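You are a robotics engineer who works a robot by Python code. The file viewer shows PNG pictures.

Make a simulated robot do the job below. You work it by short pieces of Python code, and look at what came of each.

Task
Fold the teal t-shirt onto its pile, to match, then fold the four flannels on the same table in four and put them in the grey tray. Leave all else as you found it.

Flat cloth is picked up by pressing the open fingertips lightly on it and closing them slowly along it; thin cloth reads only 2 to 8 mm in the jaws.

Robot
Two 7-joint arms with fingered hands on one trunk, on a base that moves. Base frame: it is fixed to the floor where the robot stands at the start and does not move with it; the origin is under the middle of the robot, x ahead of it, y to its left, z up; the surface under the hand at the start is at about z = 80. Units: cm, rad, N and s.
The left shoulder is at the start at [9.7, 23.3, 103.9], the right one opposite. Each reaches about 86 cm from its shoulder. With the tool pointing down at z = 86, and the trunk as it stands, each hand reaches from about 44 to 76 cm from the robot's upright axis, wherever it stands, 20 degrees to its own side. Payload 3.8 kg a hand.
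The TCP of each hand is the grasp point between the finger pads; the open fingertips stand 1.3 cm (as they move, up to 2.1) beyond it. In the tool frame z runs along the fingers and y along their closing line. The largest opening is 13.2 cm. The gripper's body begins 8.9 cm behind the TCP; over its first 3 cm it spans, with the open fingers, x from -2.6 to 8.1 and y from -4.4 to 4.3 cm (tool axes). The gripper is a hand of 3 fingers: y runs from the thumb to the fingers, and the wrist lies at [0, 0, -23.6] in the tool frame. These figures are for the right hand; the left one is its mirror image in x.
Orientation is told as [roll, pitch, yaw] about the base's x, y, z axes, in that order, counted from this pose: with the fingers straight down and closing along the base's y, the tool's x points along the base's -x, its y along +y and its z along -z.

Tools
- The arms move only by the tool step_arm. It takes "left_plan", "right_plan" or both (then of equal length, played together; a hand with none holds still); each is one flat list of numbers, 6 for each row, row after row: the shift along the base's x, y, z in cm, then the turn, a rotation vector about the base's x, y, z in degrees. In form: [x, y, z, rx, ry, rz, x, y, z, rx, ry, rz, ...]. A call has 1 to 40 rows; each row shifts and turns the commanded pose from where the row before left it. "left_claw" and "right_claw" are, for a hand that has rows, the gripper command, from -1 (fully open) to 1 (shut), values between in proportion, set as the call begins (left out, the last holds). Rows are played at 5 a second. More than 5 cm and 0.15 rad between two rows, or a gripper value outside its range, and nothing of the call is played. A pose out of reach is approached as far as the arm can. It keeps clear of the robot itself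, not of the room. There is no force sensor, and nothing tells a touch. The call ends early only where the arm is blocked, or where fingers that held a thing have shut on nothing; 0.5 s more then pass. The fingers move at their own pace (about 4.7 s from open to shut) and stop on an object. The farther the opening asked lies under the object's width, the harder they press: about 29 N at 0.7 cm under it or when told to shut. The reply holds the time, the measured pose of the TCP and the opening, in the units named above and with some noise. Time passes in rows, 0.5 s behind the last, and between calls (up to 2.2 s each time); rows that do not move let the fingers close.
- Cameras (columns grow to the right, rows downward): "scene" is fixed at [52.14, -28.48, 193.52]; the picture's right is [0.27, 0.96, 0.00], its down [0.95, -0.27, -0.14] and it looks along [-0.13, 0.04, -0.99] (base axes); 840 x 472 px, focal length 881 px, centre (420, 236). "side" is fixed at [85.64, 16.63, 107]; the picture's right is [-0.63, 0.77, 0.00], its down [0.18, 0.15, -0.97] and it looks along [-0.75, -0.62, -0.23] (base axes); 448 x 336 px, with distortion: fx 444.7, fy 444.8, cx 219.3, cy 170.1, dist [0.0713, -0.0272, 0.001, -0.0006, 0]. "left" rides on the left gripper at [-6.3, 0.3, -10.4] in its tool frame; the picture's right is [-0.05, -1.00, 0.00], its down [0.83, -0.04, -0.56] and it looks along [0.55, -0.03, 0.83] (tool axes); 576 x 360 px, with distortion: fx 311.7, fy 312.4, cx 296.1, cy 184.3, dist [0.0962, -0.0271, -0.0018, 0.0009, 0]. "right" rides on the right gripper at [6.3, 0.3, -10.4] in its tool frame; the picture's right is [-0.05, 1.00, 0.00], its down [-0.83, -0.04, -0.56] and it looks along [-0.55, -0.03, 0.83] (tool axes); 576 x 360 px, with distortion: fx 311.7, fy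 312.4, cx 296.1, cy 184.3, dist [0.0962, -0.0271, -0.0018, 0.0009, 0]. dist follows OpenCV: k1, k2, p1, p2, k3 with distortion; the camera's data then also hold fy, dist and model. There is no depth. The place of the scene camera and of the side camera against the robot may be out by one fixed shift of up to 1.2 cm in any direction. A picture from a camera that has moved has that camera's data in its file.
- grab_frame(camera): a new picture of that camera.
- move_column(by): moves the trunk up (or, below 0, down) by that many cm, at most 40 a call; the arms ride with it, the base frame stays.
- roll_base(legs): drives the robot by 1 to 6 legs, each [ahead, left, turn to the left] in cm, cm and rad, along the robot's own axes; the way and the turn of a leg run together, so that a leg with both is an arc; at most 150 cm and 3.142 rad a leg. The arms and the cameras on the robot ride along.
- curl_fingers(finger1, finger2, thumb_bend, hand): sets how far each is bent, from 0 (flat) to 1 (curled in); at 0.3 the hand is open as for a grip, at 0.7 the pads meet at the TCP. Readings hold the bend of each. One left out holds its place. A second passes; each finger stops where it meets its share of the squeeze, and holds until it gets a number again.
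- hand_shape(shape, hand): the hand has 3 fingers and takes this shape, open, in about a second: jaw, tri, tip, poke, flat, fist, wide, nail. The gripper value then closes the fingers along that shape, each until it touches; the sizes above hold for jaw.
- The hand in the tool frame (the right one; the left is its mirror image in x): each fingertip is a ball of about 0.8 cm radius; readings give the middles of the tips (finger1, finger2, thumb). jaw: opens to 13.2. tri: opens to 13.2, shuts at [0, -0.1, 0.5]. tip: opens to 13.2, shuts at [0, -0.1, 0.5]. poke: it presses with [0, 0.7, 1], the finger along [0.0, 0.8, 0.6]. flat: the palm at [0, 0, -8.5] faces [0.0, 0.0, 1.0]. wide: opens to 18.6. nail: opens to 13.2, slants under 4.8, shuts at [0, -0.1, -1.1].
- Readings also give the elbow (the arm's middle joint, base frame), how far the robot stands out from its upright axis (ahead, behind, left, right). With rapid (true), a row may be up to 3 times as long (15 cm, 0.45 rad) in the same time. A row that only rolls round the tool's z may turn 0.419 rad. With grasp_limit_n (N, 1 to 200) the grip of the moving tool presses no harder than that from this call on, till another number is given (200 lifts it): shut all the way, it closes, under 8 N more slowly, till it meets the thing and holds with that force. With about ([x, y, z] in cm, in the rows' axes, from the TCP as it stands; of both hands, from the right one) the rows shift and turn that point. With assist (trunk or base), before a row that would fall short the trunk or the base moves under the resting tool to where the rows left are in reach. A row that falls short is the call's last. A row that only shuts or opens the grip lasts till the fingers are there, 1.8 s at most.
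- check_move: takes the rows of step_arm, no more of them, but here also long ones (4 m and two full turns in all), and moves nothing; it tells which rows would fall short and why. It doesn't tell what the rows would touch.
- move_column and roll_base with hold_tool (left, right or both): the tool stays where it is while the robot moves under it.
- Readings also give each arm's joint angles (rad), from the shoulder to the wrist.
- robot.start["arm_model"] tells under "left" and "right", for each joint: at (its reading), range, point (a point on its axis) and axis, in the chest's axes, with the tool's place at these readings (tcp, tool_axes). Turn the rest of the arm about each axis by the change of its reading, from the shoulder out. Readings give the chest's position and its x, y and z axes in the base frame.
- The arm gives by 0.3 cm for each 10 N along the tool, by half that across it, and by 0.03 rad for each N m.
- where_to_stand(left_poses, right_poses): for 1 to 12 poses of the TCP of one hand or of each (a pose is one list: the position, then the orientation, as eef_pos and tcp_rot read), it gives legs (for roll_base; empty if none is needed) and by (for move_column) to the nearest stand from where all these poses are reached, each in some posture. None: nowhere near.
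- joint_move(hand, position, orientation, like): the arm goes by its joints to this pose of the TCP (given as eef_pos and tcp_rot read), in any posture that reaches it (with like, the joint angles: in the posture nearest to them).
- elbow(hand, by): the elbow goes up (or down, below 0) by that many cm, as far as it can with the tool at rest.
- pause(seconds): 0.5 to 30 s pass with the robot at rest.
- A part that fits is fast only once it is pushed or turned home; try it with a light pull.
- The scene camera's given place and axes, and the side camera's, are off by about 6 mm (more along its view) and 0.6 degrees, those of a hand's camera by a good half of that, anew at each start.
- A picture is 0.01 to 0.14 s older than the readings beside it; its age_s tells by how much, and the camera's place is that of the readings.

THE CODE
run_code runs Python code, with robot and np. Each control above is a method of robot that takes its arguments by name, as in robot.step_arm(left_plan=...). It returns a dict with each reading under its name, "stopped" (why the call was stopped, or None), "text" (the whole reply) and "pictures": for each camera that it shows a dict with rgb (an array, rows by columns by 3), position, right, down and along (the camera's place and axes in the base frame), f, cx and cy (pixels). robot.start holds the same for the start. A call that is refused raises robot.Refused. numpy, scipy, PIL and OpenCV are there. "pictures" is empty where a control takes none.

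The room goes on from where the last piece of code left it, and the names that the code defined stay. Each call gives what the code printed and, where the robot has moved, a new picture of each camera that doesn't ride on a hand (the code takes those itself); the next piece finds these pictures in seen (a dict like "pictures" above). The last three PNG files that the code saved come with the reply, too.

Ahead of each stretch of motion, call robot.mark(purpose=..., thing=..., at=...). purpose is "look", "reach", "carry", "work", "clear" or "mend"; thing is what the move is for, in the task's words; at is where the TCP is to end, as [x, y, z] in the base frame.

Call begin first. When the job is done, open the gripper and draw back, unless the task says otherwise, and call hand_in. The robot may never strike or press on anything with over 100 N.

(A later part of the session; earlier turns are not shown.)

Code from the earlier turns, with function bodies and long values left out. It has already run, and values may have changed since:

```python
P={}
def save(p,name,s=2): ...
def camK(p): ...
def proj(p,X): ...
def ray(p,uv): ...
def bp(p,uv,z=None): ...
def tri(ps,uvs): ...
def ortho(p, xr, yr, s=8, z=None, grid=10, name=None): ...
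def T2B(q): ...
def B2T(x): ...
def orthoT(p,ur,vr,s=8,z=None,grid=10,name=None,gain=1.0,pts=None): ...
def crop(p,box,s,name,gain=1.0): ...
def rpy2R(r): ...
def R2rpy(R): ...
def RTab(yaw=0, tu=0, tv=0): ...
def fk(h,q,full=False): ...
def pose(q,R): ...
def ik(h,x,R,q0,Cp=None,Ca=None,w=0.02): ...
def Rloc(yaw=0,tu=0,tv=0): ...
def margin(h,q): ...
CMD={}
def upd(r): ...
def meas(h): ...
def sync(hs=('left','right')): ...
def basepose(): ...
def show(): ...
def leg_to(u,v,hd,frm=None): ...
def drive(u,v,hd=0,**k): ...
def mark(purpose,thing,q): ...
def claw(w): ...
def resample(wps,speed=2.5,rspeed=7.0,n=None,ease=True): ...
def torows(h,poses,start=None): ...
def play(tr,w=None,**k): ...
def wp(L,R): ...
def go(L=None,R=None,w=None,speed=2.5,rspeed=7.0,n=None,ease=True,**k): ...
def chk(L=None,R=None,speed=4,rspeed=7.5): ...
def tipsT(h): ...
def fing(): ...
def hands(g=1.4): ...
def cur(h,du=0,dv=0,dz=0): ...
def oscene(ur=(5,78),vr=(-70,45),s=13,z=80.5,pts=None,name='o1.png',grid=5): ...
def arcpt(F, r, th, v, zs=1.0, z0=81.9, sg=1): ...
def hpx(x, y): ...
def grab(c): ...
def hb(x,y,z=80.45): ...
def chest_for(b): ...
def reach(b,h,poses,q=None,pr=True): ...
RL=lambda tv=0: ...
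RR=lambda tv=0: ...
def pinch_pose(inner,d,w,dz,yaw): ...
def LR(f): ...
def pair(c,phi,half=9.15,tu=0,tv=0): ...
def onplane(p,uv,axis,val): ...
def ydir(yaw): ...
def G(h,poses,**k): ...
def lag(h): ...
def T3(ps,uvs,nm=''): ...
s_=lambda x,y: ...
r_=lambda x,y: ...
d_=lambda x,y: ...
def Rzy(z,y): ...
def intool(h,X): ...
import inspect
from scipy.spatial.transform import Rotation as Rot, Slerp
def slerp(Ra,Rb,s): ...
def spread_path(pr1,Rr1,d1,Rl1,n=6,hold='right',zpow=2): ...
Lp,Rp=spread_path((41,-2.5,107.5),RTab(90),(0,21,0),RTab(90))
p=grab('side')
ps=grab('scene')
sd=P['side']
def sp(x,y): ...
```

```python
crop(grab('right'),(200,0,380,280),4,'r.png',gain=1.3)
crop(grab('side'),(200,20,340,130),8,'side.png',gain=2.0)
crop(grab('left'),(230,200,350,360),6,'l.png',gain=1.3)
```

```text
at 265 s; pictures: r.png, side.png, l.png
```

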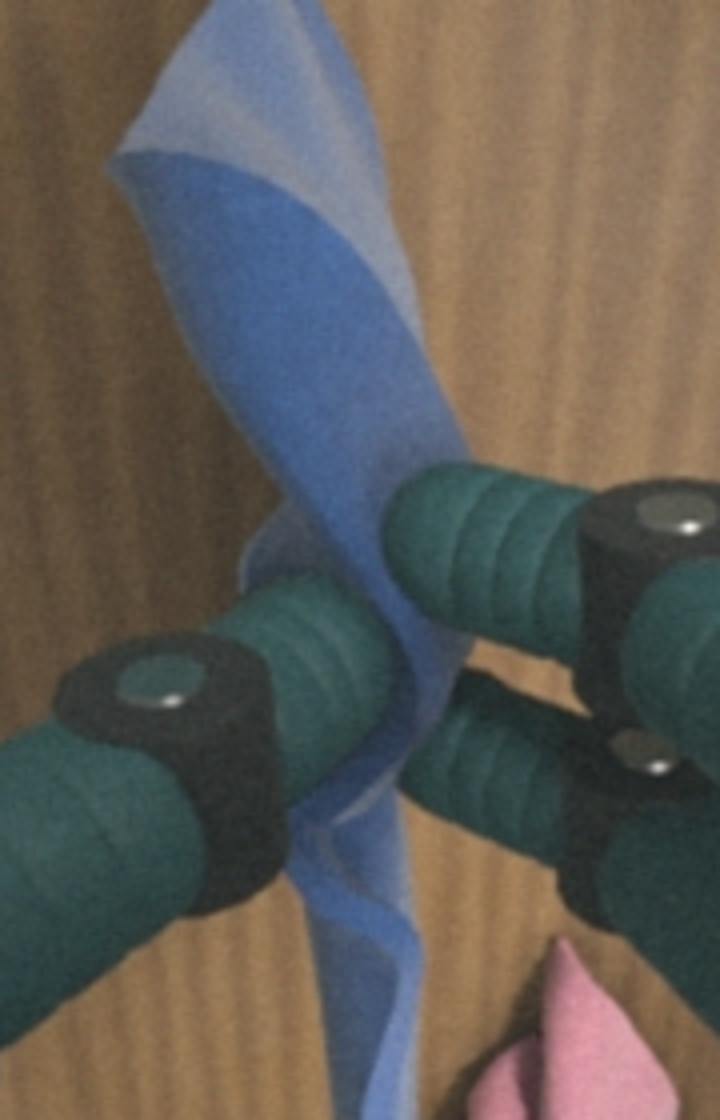

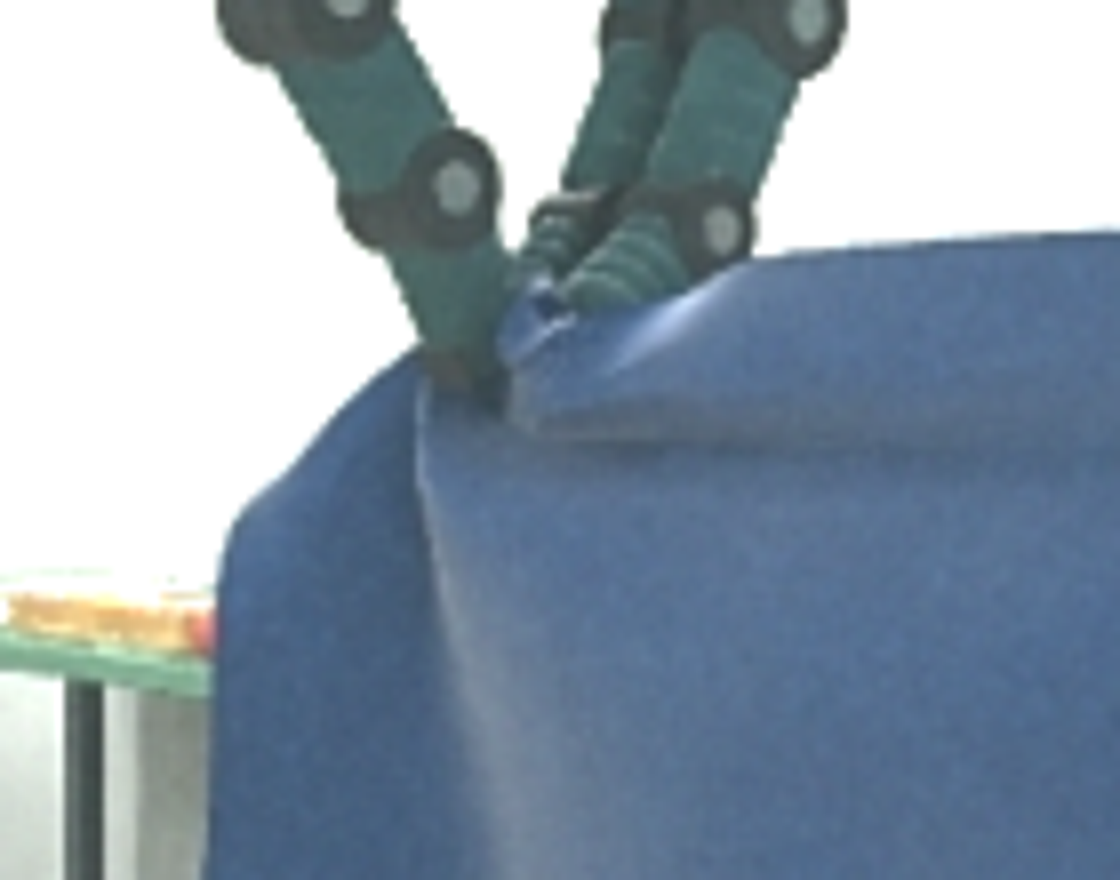

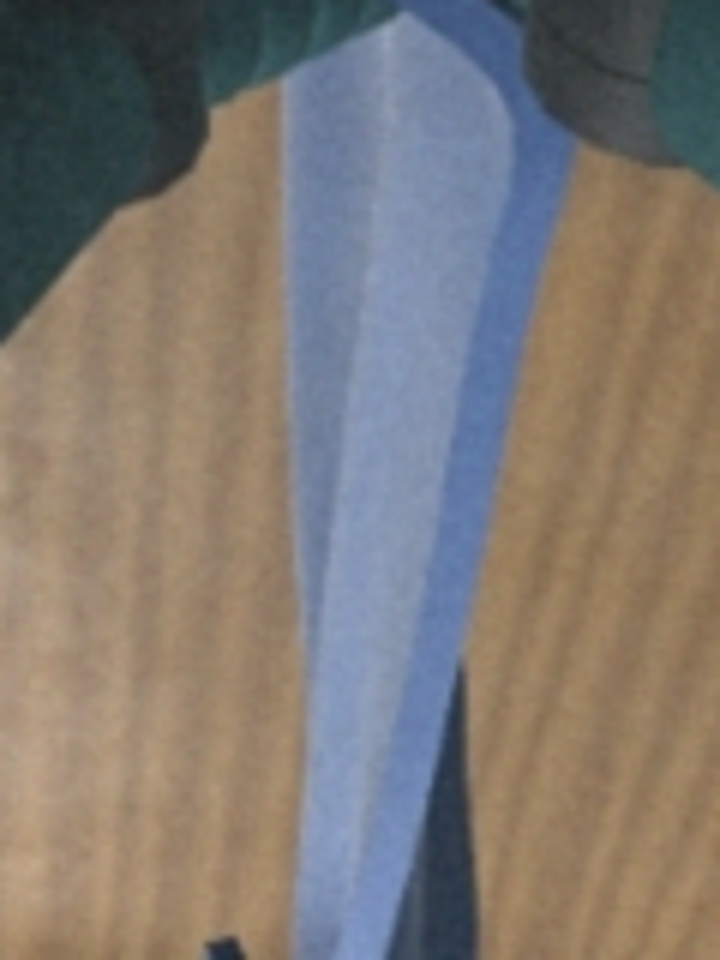

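```python
Lp=[((46,18.4,105.0),RTab(90)),((53,18.4,98.5),RTab(90)),((58.5,18.4,93.3),RTab(90,5))]
Rp=[((46,-2.4,102.6),RTab(90)),((53,-2.4,95.3),RTab(90)),((58.5,-2.4,90.1),RTab(90,5))]
r=chk(Lp,Rp)
if r['text'].startswith('every row'):
    mark('work','blue flannel',Lp[-1][0])
    go(Lp,Rp,speed=2.4)
    show();hands()
    oscene((30,70),(-20,30),20)
```

```text
every row is in reach
left fingertips at the last pose, as now bent (base frame): [[61.2, 0.0, 92.7], [60.3, -2.3, 92.6], [61.6, -1.5, 92.8]]
right fingertips at the last pose, as now bent (base frame): [[53.6, -22.1, 89.6], [54.4, -19.8, 89.6], [55.4, -21.4, 89.8]]
left [58.36 18.34 93.31] cmd [58.5 18.4 93.3] z [ 0.09 -0.   -1.  ] y [-1.    0.   -0.09] w 0.0 q [ 1.89  0.02 -1.59  0.43 -1.3   1.4   0.77]
right [58.34 -2.59 90.18] cmd [58.5 -2.4 90.1] z [ 0.09  0.   -1.  ] y [-1.   -0.   -0.09] w 0.0 q [ 1.64  1.07 -1.61  1.3  -1.4   1.21  0.56]
base [ 0.5 27.2  0.4] t 268.5 chest [8.24, 25.98, 117.3]
at 268 s; pictures: scene, side, hands.png, o1.png
```

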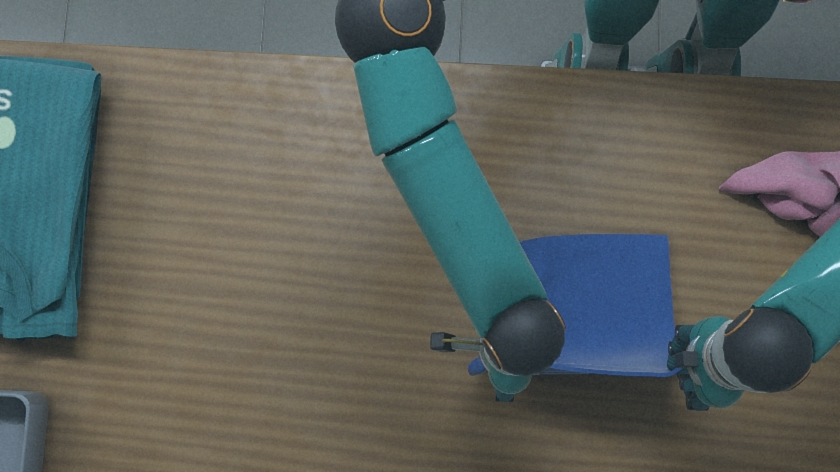

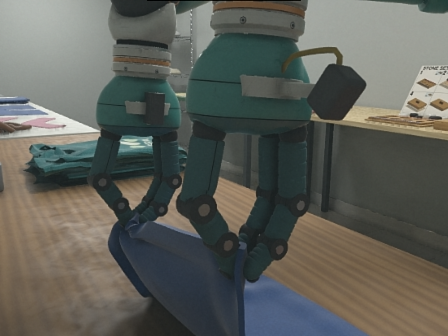

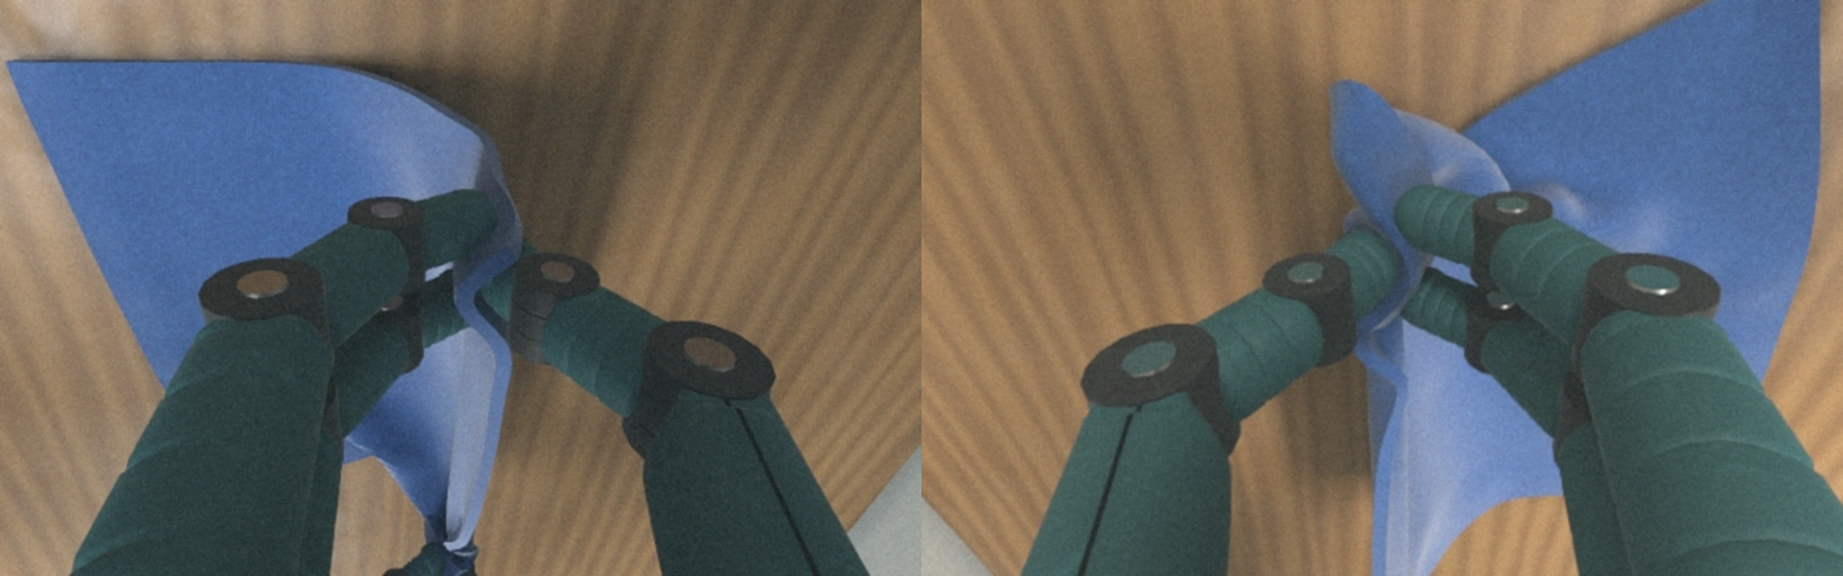

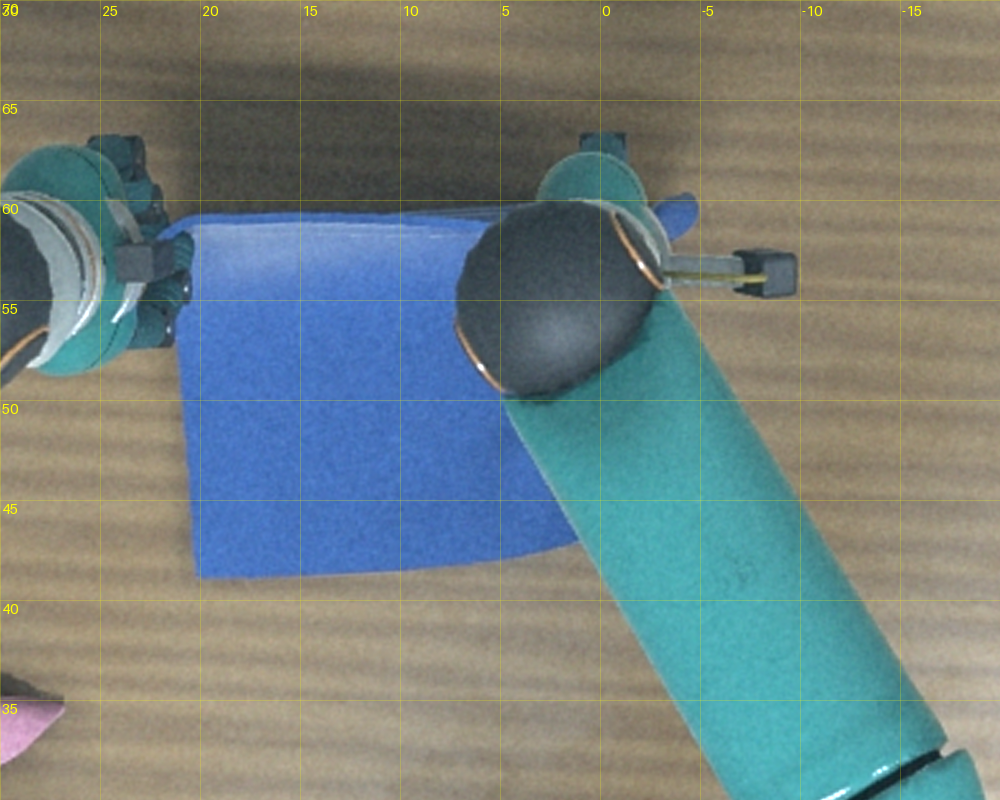

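```python
orthoT(P['right'],(35,65),(-15,25),20,80.4,name='r.png')
orthoT(P['left'],(35,65),(-15,25),20,80.4,name='l.png')
```

```text
at 268 s; pictures: r.png, l.png
```

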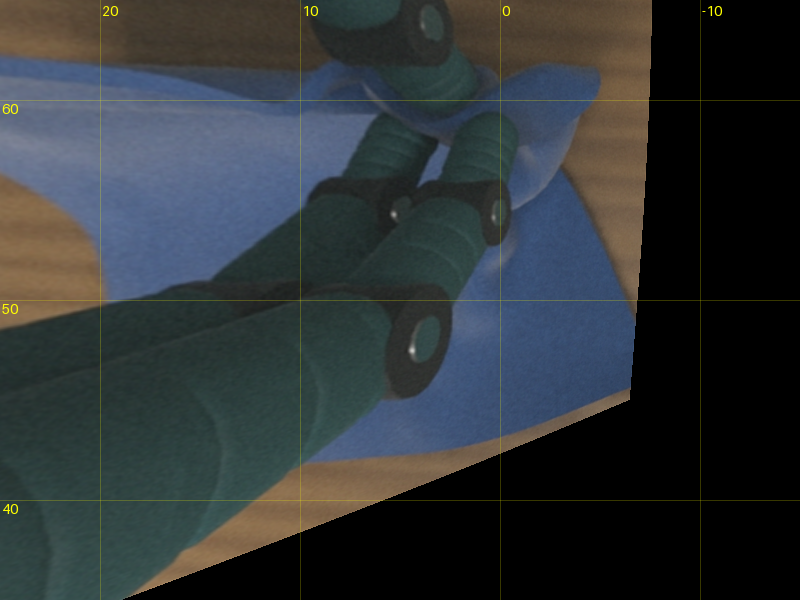

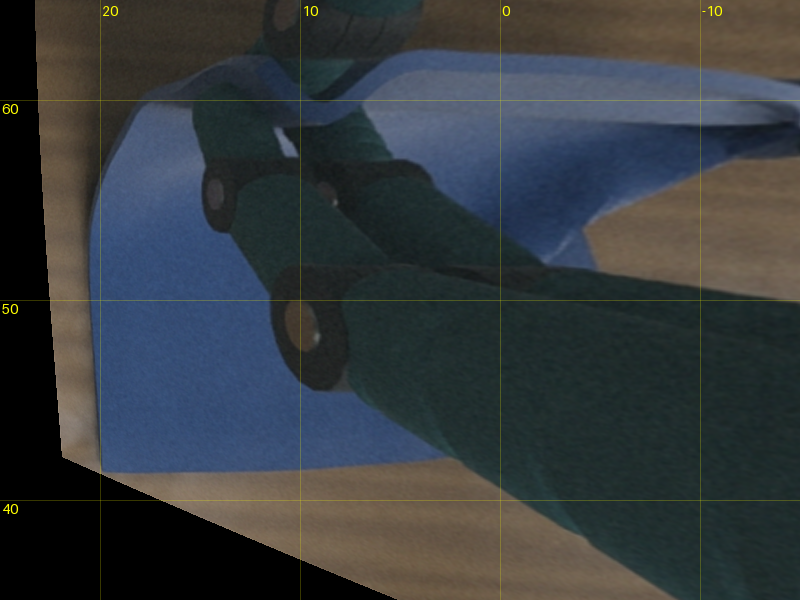

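```python
crop(grab('right'),(230,0,576,330),3.5,'r.png',gain=1.3)
crop(grab('side'),(90,200,400,336),4.5,'side.png',gain=2.0)
crop(grab('left'),(170,200,350,360),6,'l.png',gain=1.5)
```

```text
at 268 s; pictures: r.png, side.png, l.png
```

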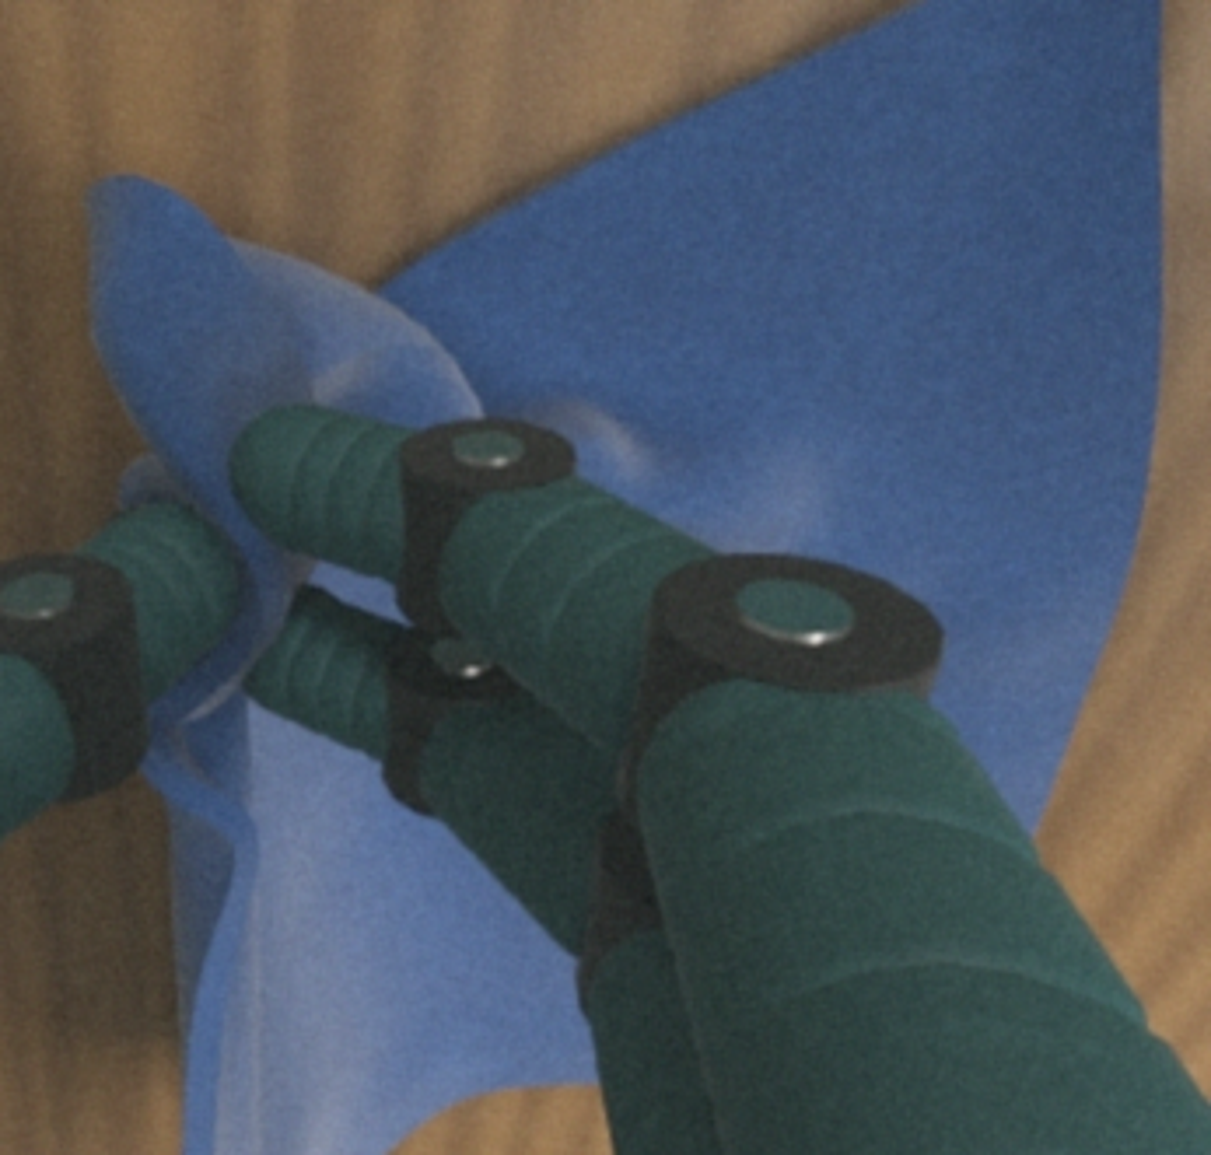

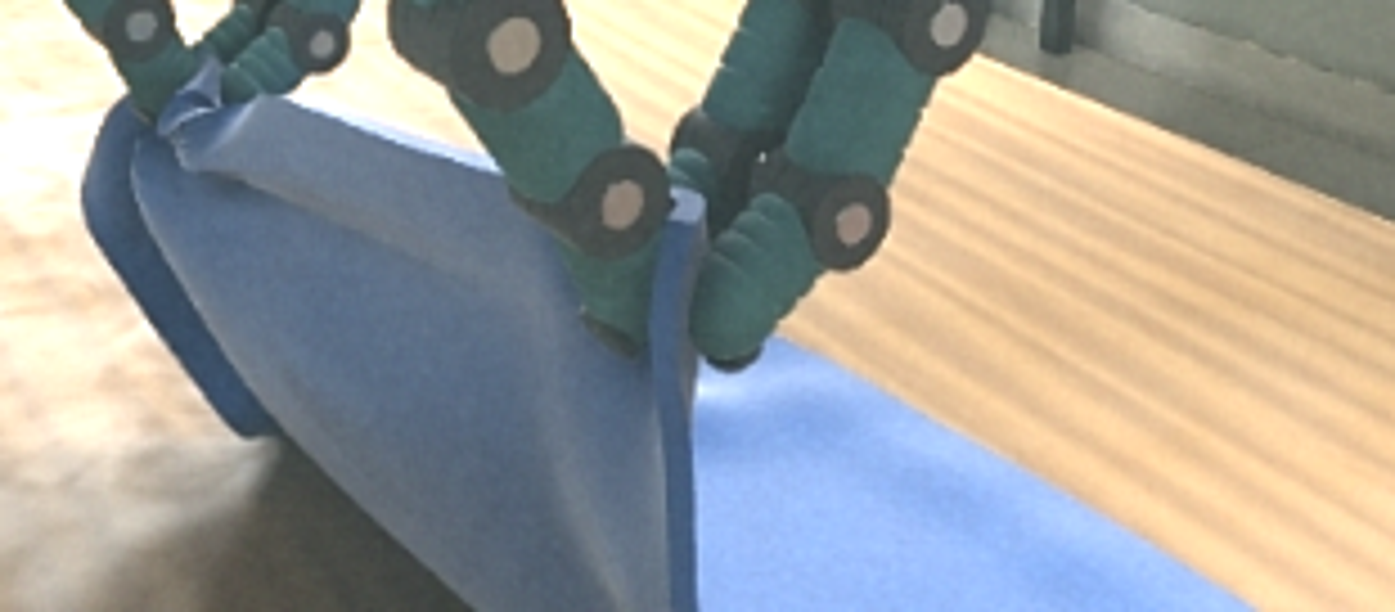

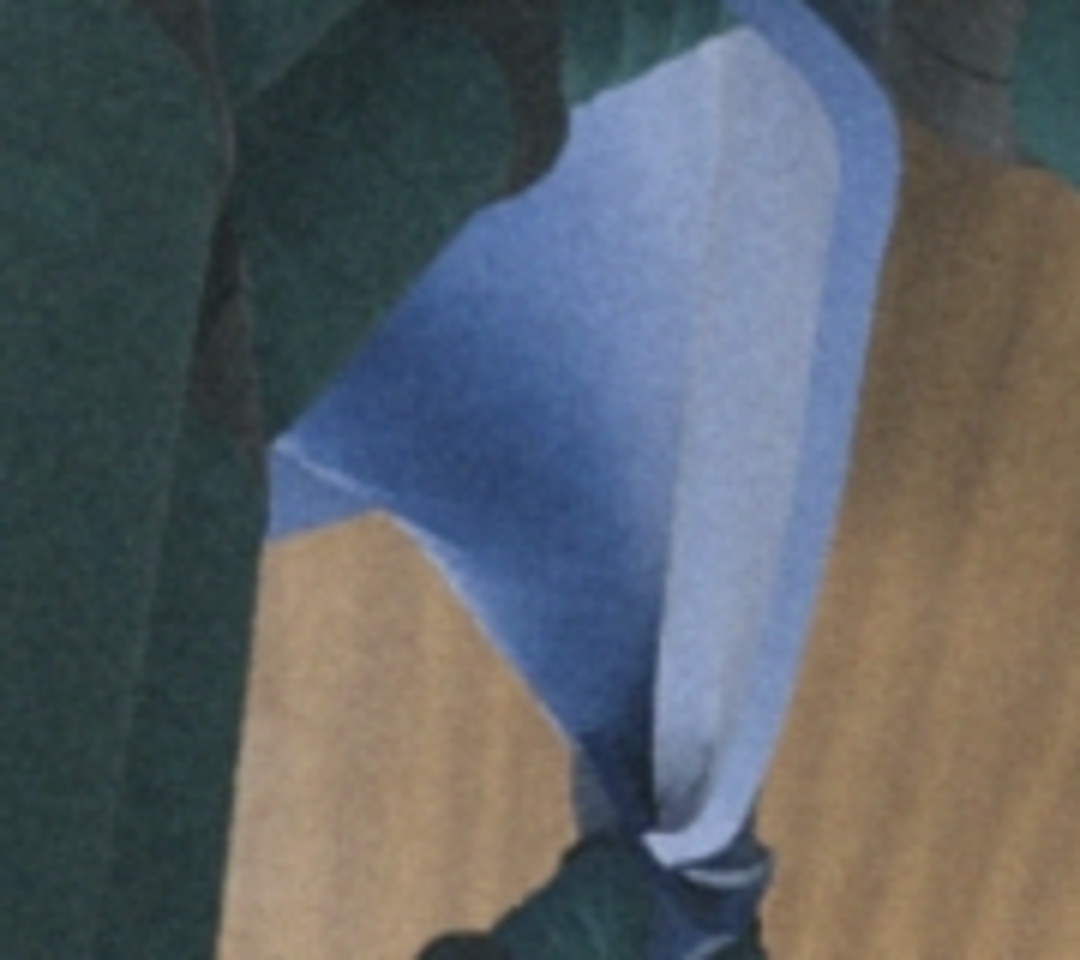

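```python
Lp=[((53,18.5,92.6),RTab(90,12)),((47.5,18.6,89.2),RTab(90,22)),((43.4,18.7,83.5),RTab(90,30))]
Rp=[((54.3,-2.3,89.4),RTab(90,12)),((50.6,-2.1,87.0),RTab(90,22)),((48.0,-1.9,83.5),RTab(90,30))]
r=chk(Lp,Rp)
if r['text'].startswith('every row'):
    mark('work','blue flannel',Lp[-1][0])
    go(Lp,Rp,speed=2.2)
    show();hands()
    oscene((30,70),(-20,30),20)
```

```text
every row is in reach
left fingertips at the last pose, as now bent (base frame): [[47.2, 5.0, 82.8], [46.4, 2.7, 82.7], [47.6, 3.6, 83.3]]
right fingertips at the last pose, as now bent (base frame): [[44.1, -18.3, 82.8], [44.9, -16.1, 82.8], [45.6, -17.6, 83.6]]
left [43.3  18.71 83.48] cmd [43.4 18.7 83.5] z [ 0.5  -0.   -0.87] y [-0.87  0.   -0.5 ] w 0.0 q [ 1.98  0.19 -1.95  1.72 -2.04  1.08  2.16]
right [47.85 -2.03 83.59] cmd [48.  -1.9 83.5] z [ 0.5   0.   -0.87] y [-0.87 -0.   -0.5 ] w 0.0 q [ 1.41  1.38 -1.7   2.12 -2.41  0.87  1.46]
base [ 0.5 27.2  0.4] t 271.3 chest [8.24, 26.01, 117.33]
at 271 s; pictures: scene, side, hands.png, o1.png
```

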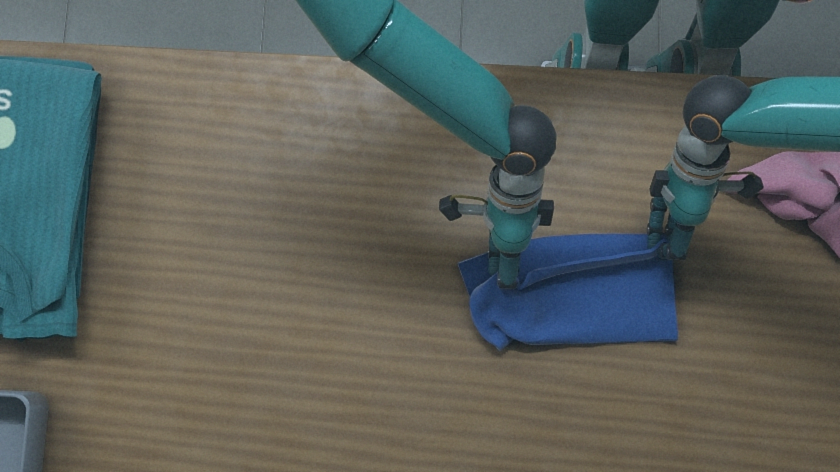

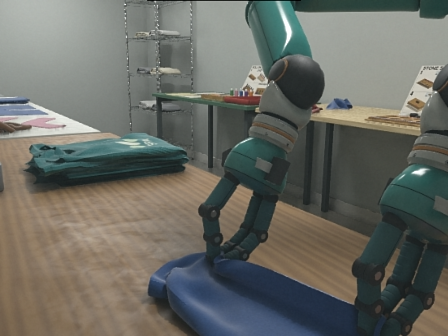

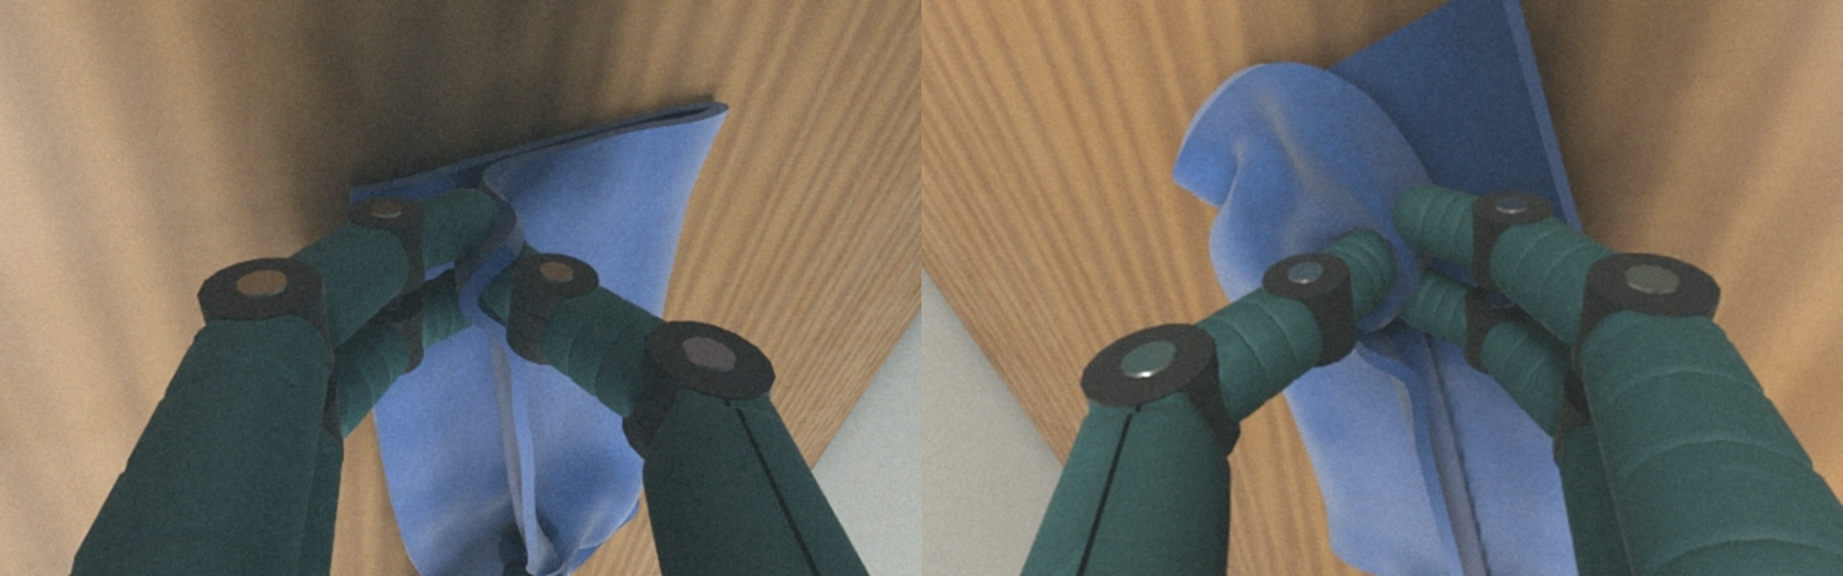

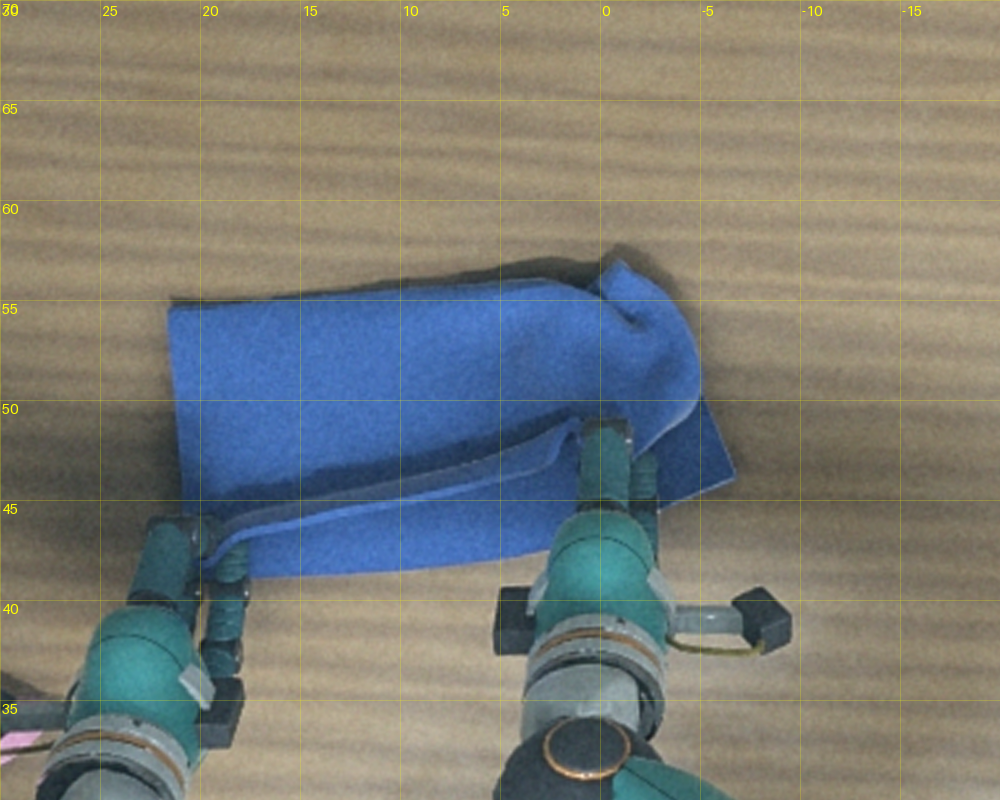

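```python
mark('clear','blue flannel',cur('right',-4,0,6))
go([cur('left',-0.3,0,0.1)],[cur('right',-0.6,0,0.1)],w=3.2,n=4)
go([cur('left',-2.5,0.5,2),cur('left',-4.5,1.5,6.5)],[cur('right',-2.5,0,2),cur('right',-4.5,0,6)],speed=2.2)
show();hands()
oscene((30,70),(-20,30),20)
```

```text
left [38.48 20.19 90.06] cmd [38.6 20.2 90.1] z [ 0.5  -0.   -0.87] y [-0.87  0.   -0.5 ] w 3.15 q [ 2.12  0.29 -1.85  1.97 -1.96  1.18  2.26]
right [42.77 -2.07 89.62] cmd [42.9 -1.9 89.6] z [ 0.5   0.   -0.87] y [-0.87 -0.   -0.5 ] w 3.24 q [ 1.47  1.57 -1.65  2.37 -2.33  0.98  1.45]
base [ 0.5 27.3  0.4] t 274.0 chest [8.22, 26.01, 117.34]
at 274 s; pictures: scene, side, hands.png, o1.png
```

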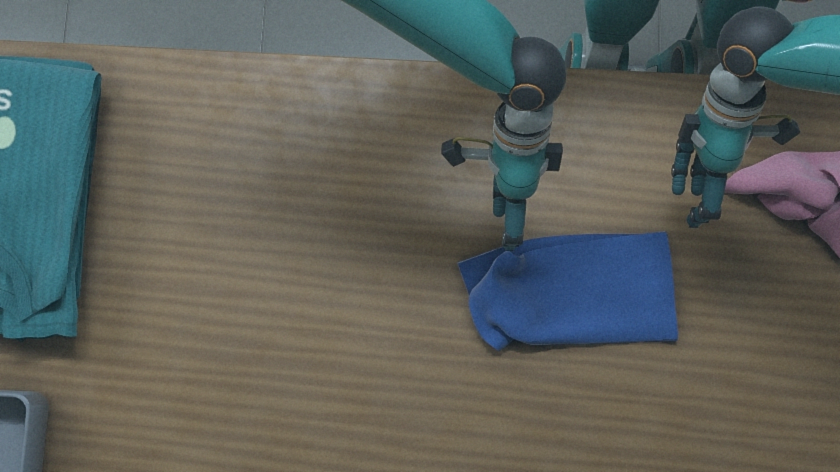

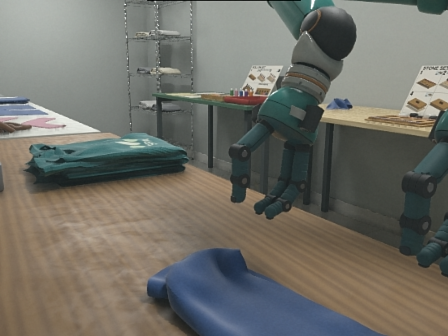

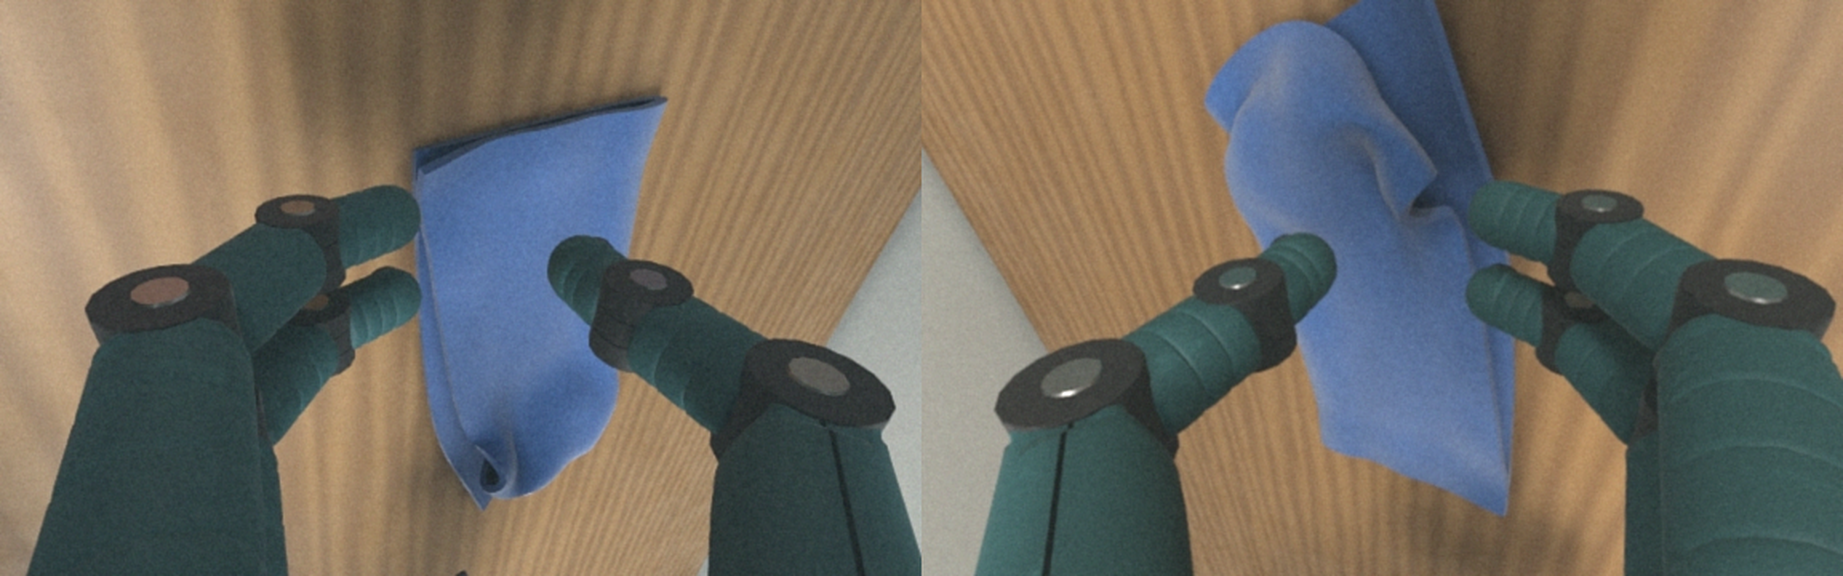

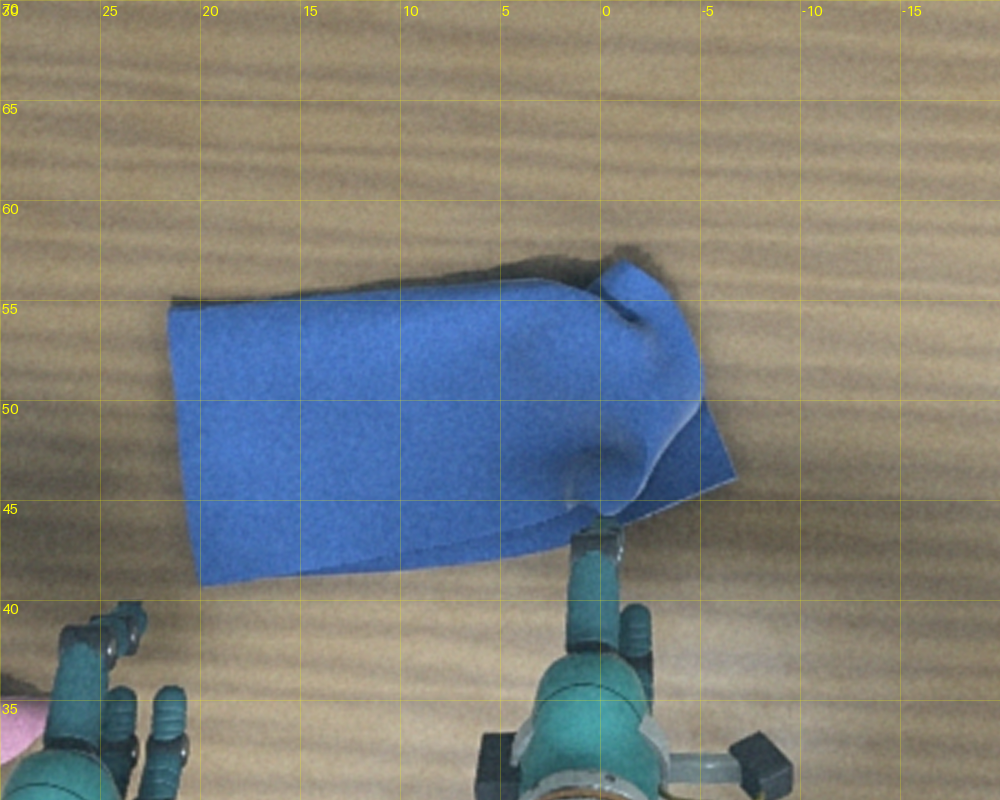

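```python
crop(grab('right'),(160,0,400,200),6,'r.png',gain=1.4)
crop(grab('side'),(130,230,330,336),7,'side.png',gain=2.0)
crop(grab('left'),(250,230,400,330),9,'l.png',gain=1.5)
```

```text
at 274 s; pictures: r.png, side.png, l.png
```

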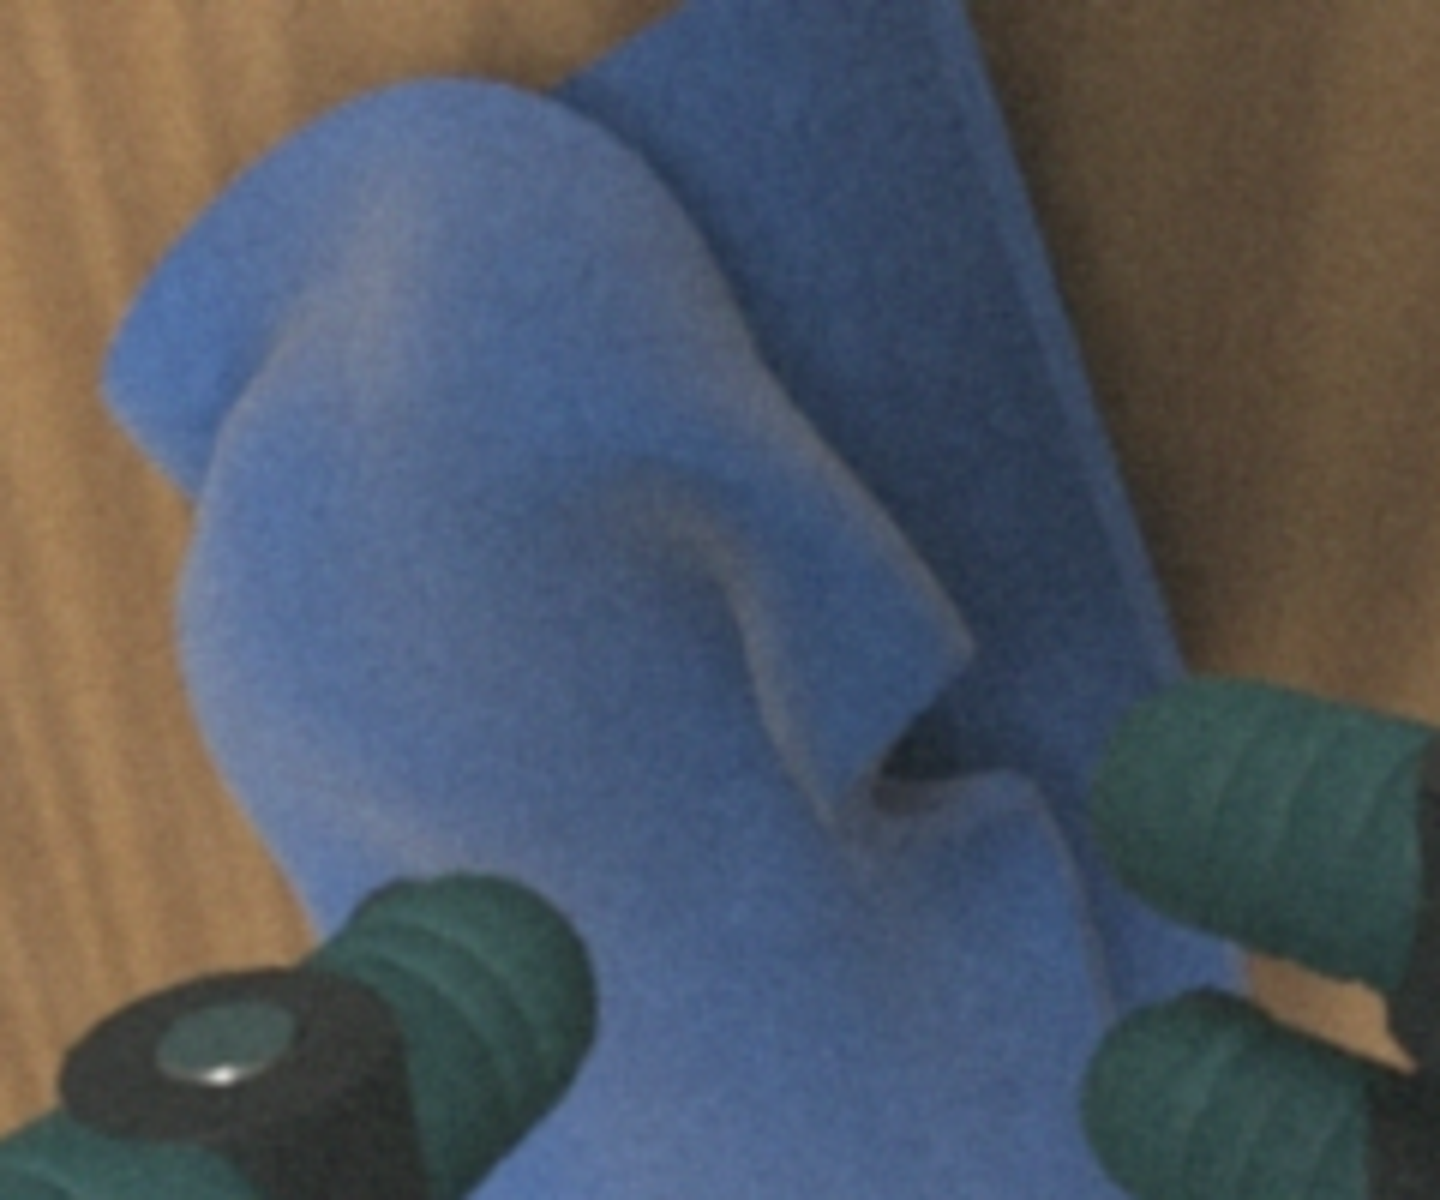

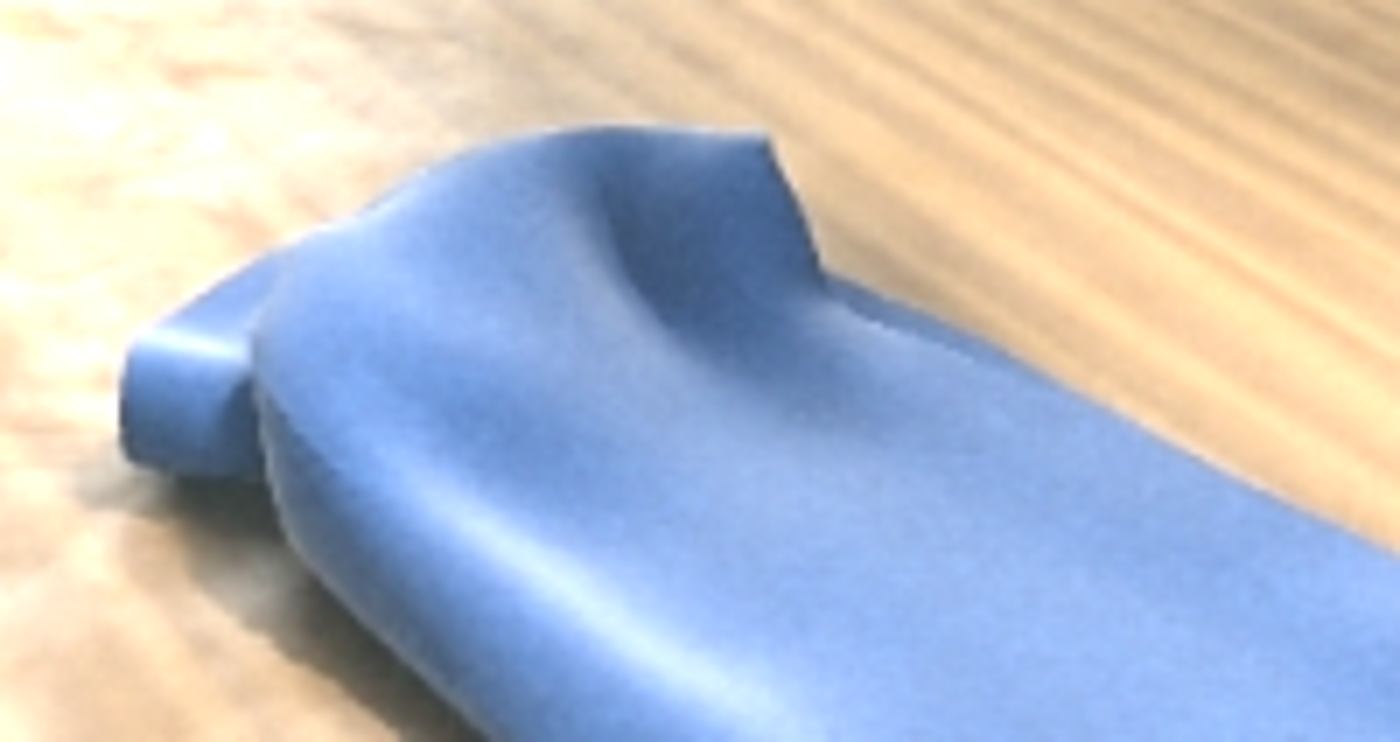

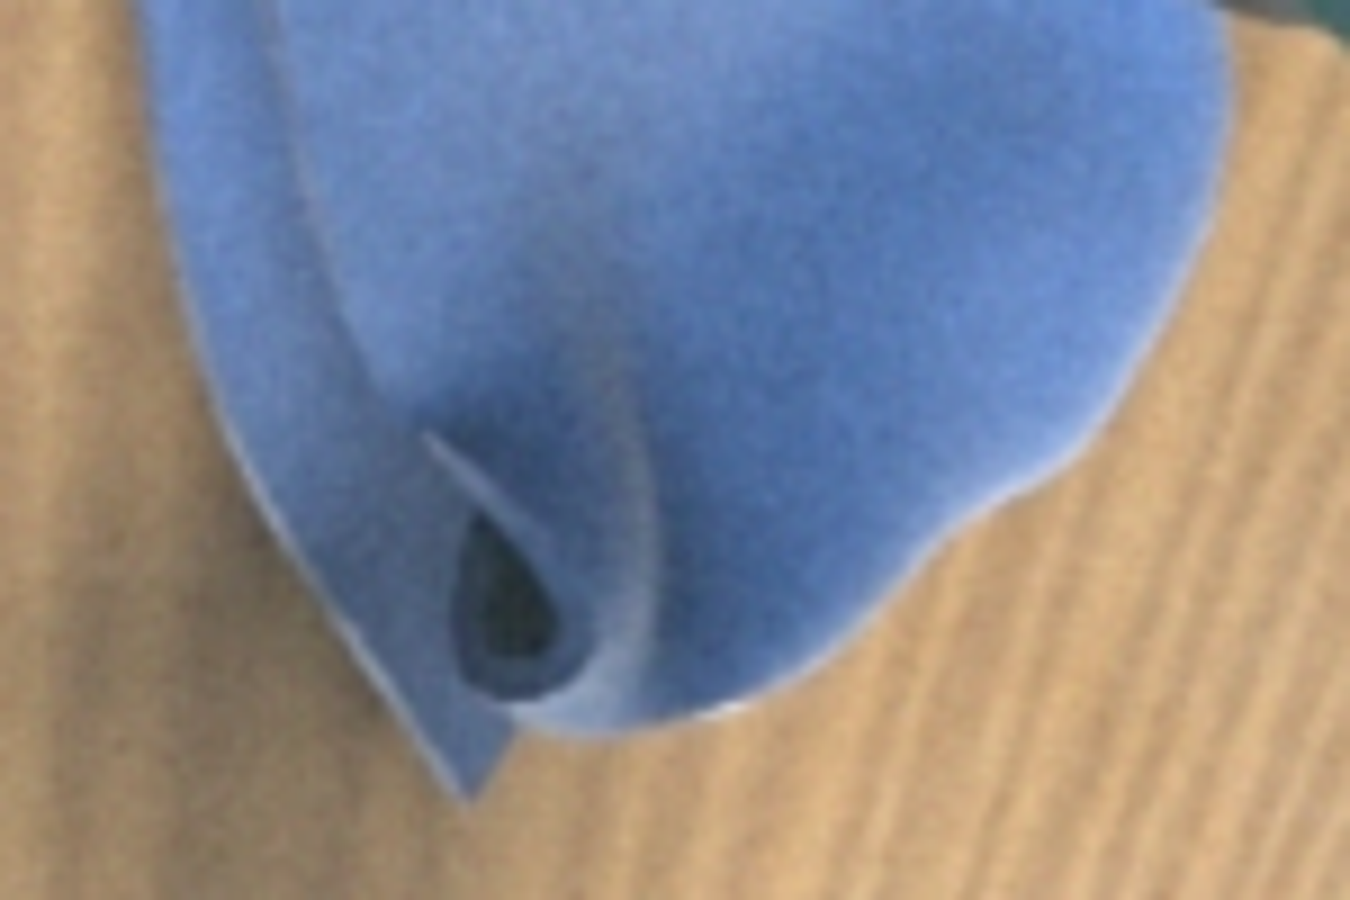

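```python
r_=lambda x,y:(x/6+160,y/6);s_=lambda x,y:(x/7+130,y/7+230);l_=lambda x,y:(x/9+250,y/9+230)
Pr,Ps,Pl=P['right'],P['side'],P['left']
for nm,rp in dict(sharp=(970,660),notch=(870,790),e=(1040,775),ridge=(830,830)).items():
    T3([Pr,Ps],[r_(*rp),s_(770,135)],nm+' r-s')
    for nl,lp in dict(top=(510,700),tip=(430,435),lft=(452,620),rgt=(590,610)).items():
        T3([Pr,Pl],[r_(*rp),l_(*lp)],'   '+nm+' r-l '+nl)
T3([Ps,Pl],[s_(770,135),l_(510,700)],'s-l top')
T3([Pr,Ps],[r_(100,390),s_(128,345)],'far corner')
ps=grab('scene');crop(ps,(440,220,580,370),8,'scene.png',gain=1.5)
for nm,c in (('l',Pl),('r',Pr)): print(nm,B2T(np.array(c['position'])).round(1))
```

```text
sharp r-s [44.6 -2.  83.4] [0.12 0.12]
   sharp r-l top [45.  -1.8 82.9] [0.06 0.06]
   sharp r-l tip [45.9 -0.7 80.2] [0.32 0.32]
   sharp r-l lft [45.1 -1.5 82. ] [0.25 0.25]
   sharp r-l rgt [45.8 -1.4 82.3] [0.55 0.55]
notch r-s [45.4 -0.8 84. ] [0.1 0.1]
   notch r-l top [45.1 -0.8 83.7] [0.48 0.48]
   notch r-l tip [46.   0.3 81.2] [0.93 0.93]
   notch r-l lft [45.2 -0.5 82.9] [0.8 0.8]
   notch r-l rgt [45.9 -0.4 83.2] [0.03 0.03]
e r-s [44.3 -1.3 83.5] [0.47 0.47]
   e r-l top [44.4 -0.9 83.3] [0.33 0.33]
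   e r-l tip [45.2  0.3 80.7] [0.01 0.01]
   e r-l lft [44.4 -0.5 82.4] [0.05 0.05]
   e r-l rgt [45.1 -0.4 82.8] [0.82 0.82]
ridge r-s [45.7 -0.4 84.2] [0.13 0.13]
   ridge r-l top [45.2 -0.6 83.9] [0.7 0.7]
   ridge r-l tip [46.   0.6 81.6] [1.17 1.17]
   ridge r-l lft [45.2 -0.2 83.2] [1.02 1.02]
   ridge r-l rgt [46.  -0.1 83.4] [0.26 0.26]
s-l top [44.8 -1.3 83.4] [0.22 0.22]
far corner [57.1 -3.  82. ] [0.04 0.04]
l [33.  26.6 98.8]
r [37.3 -8.4 98.5]
at 274 s; pictures: scene.png
```

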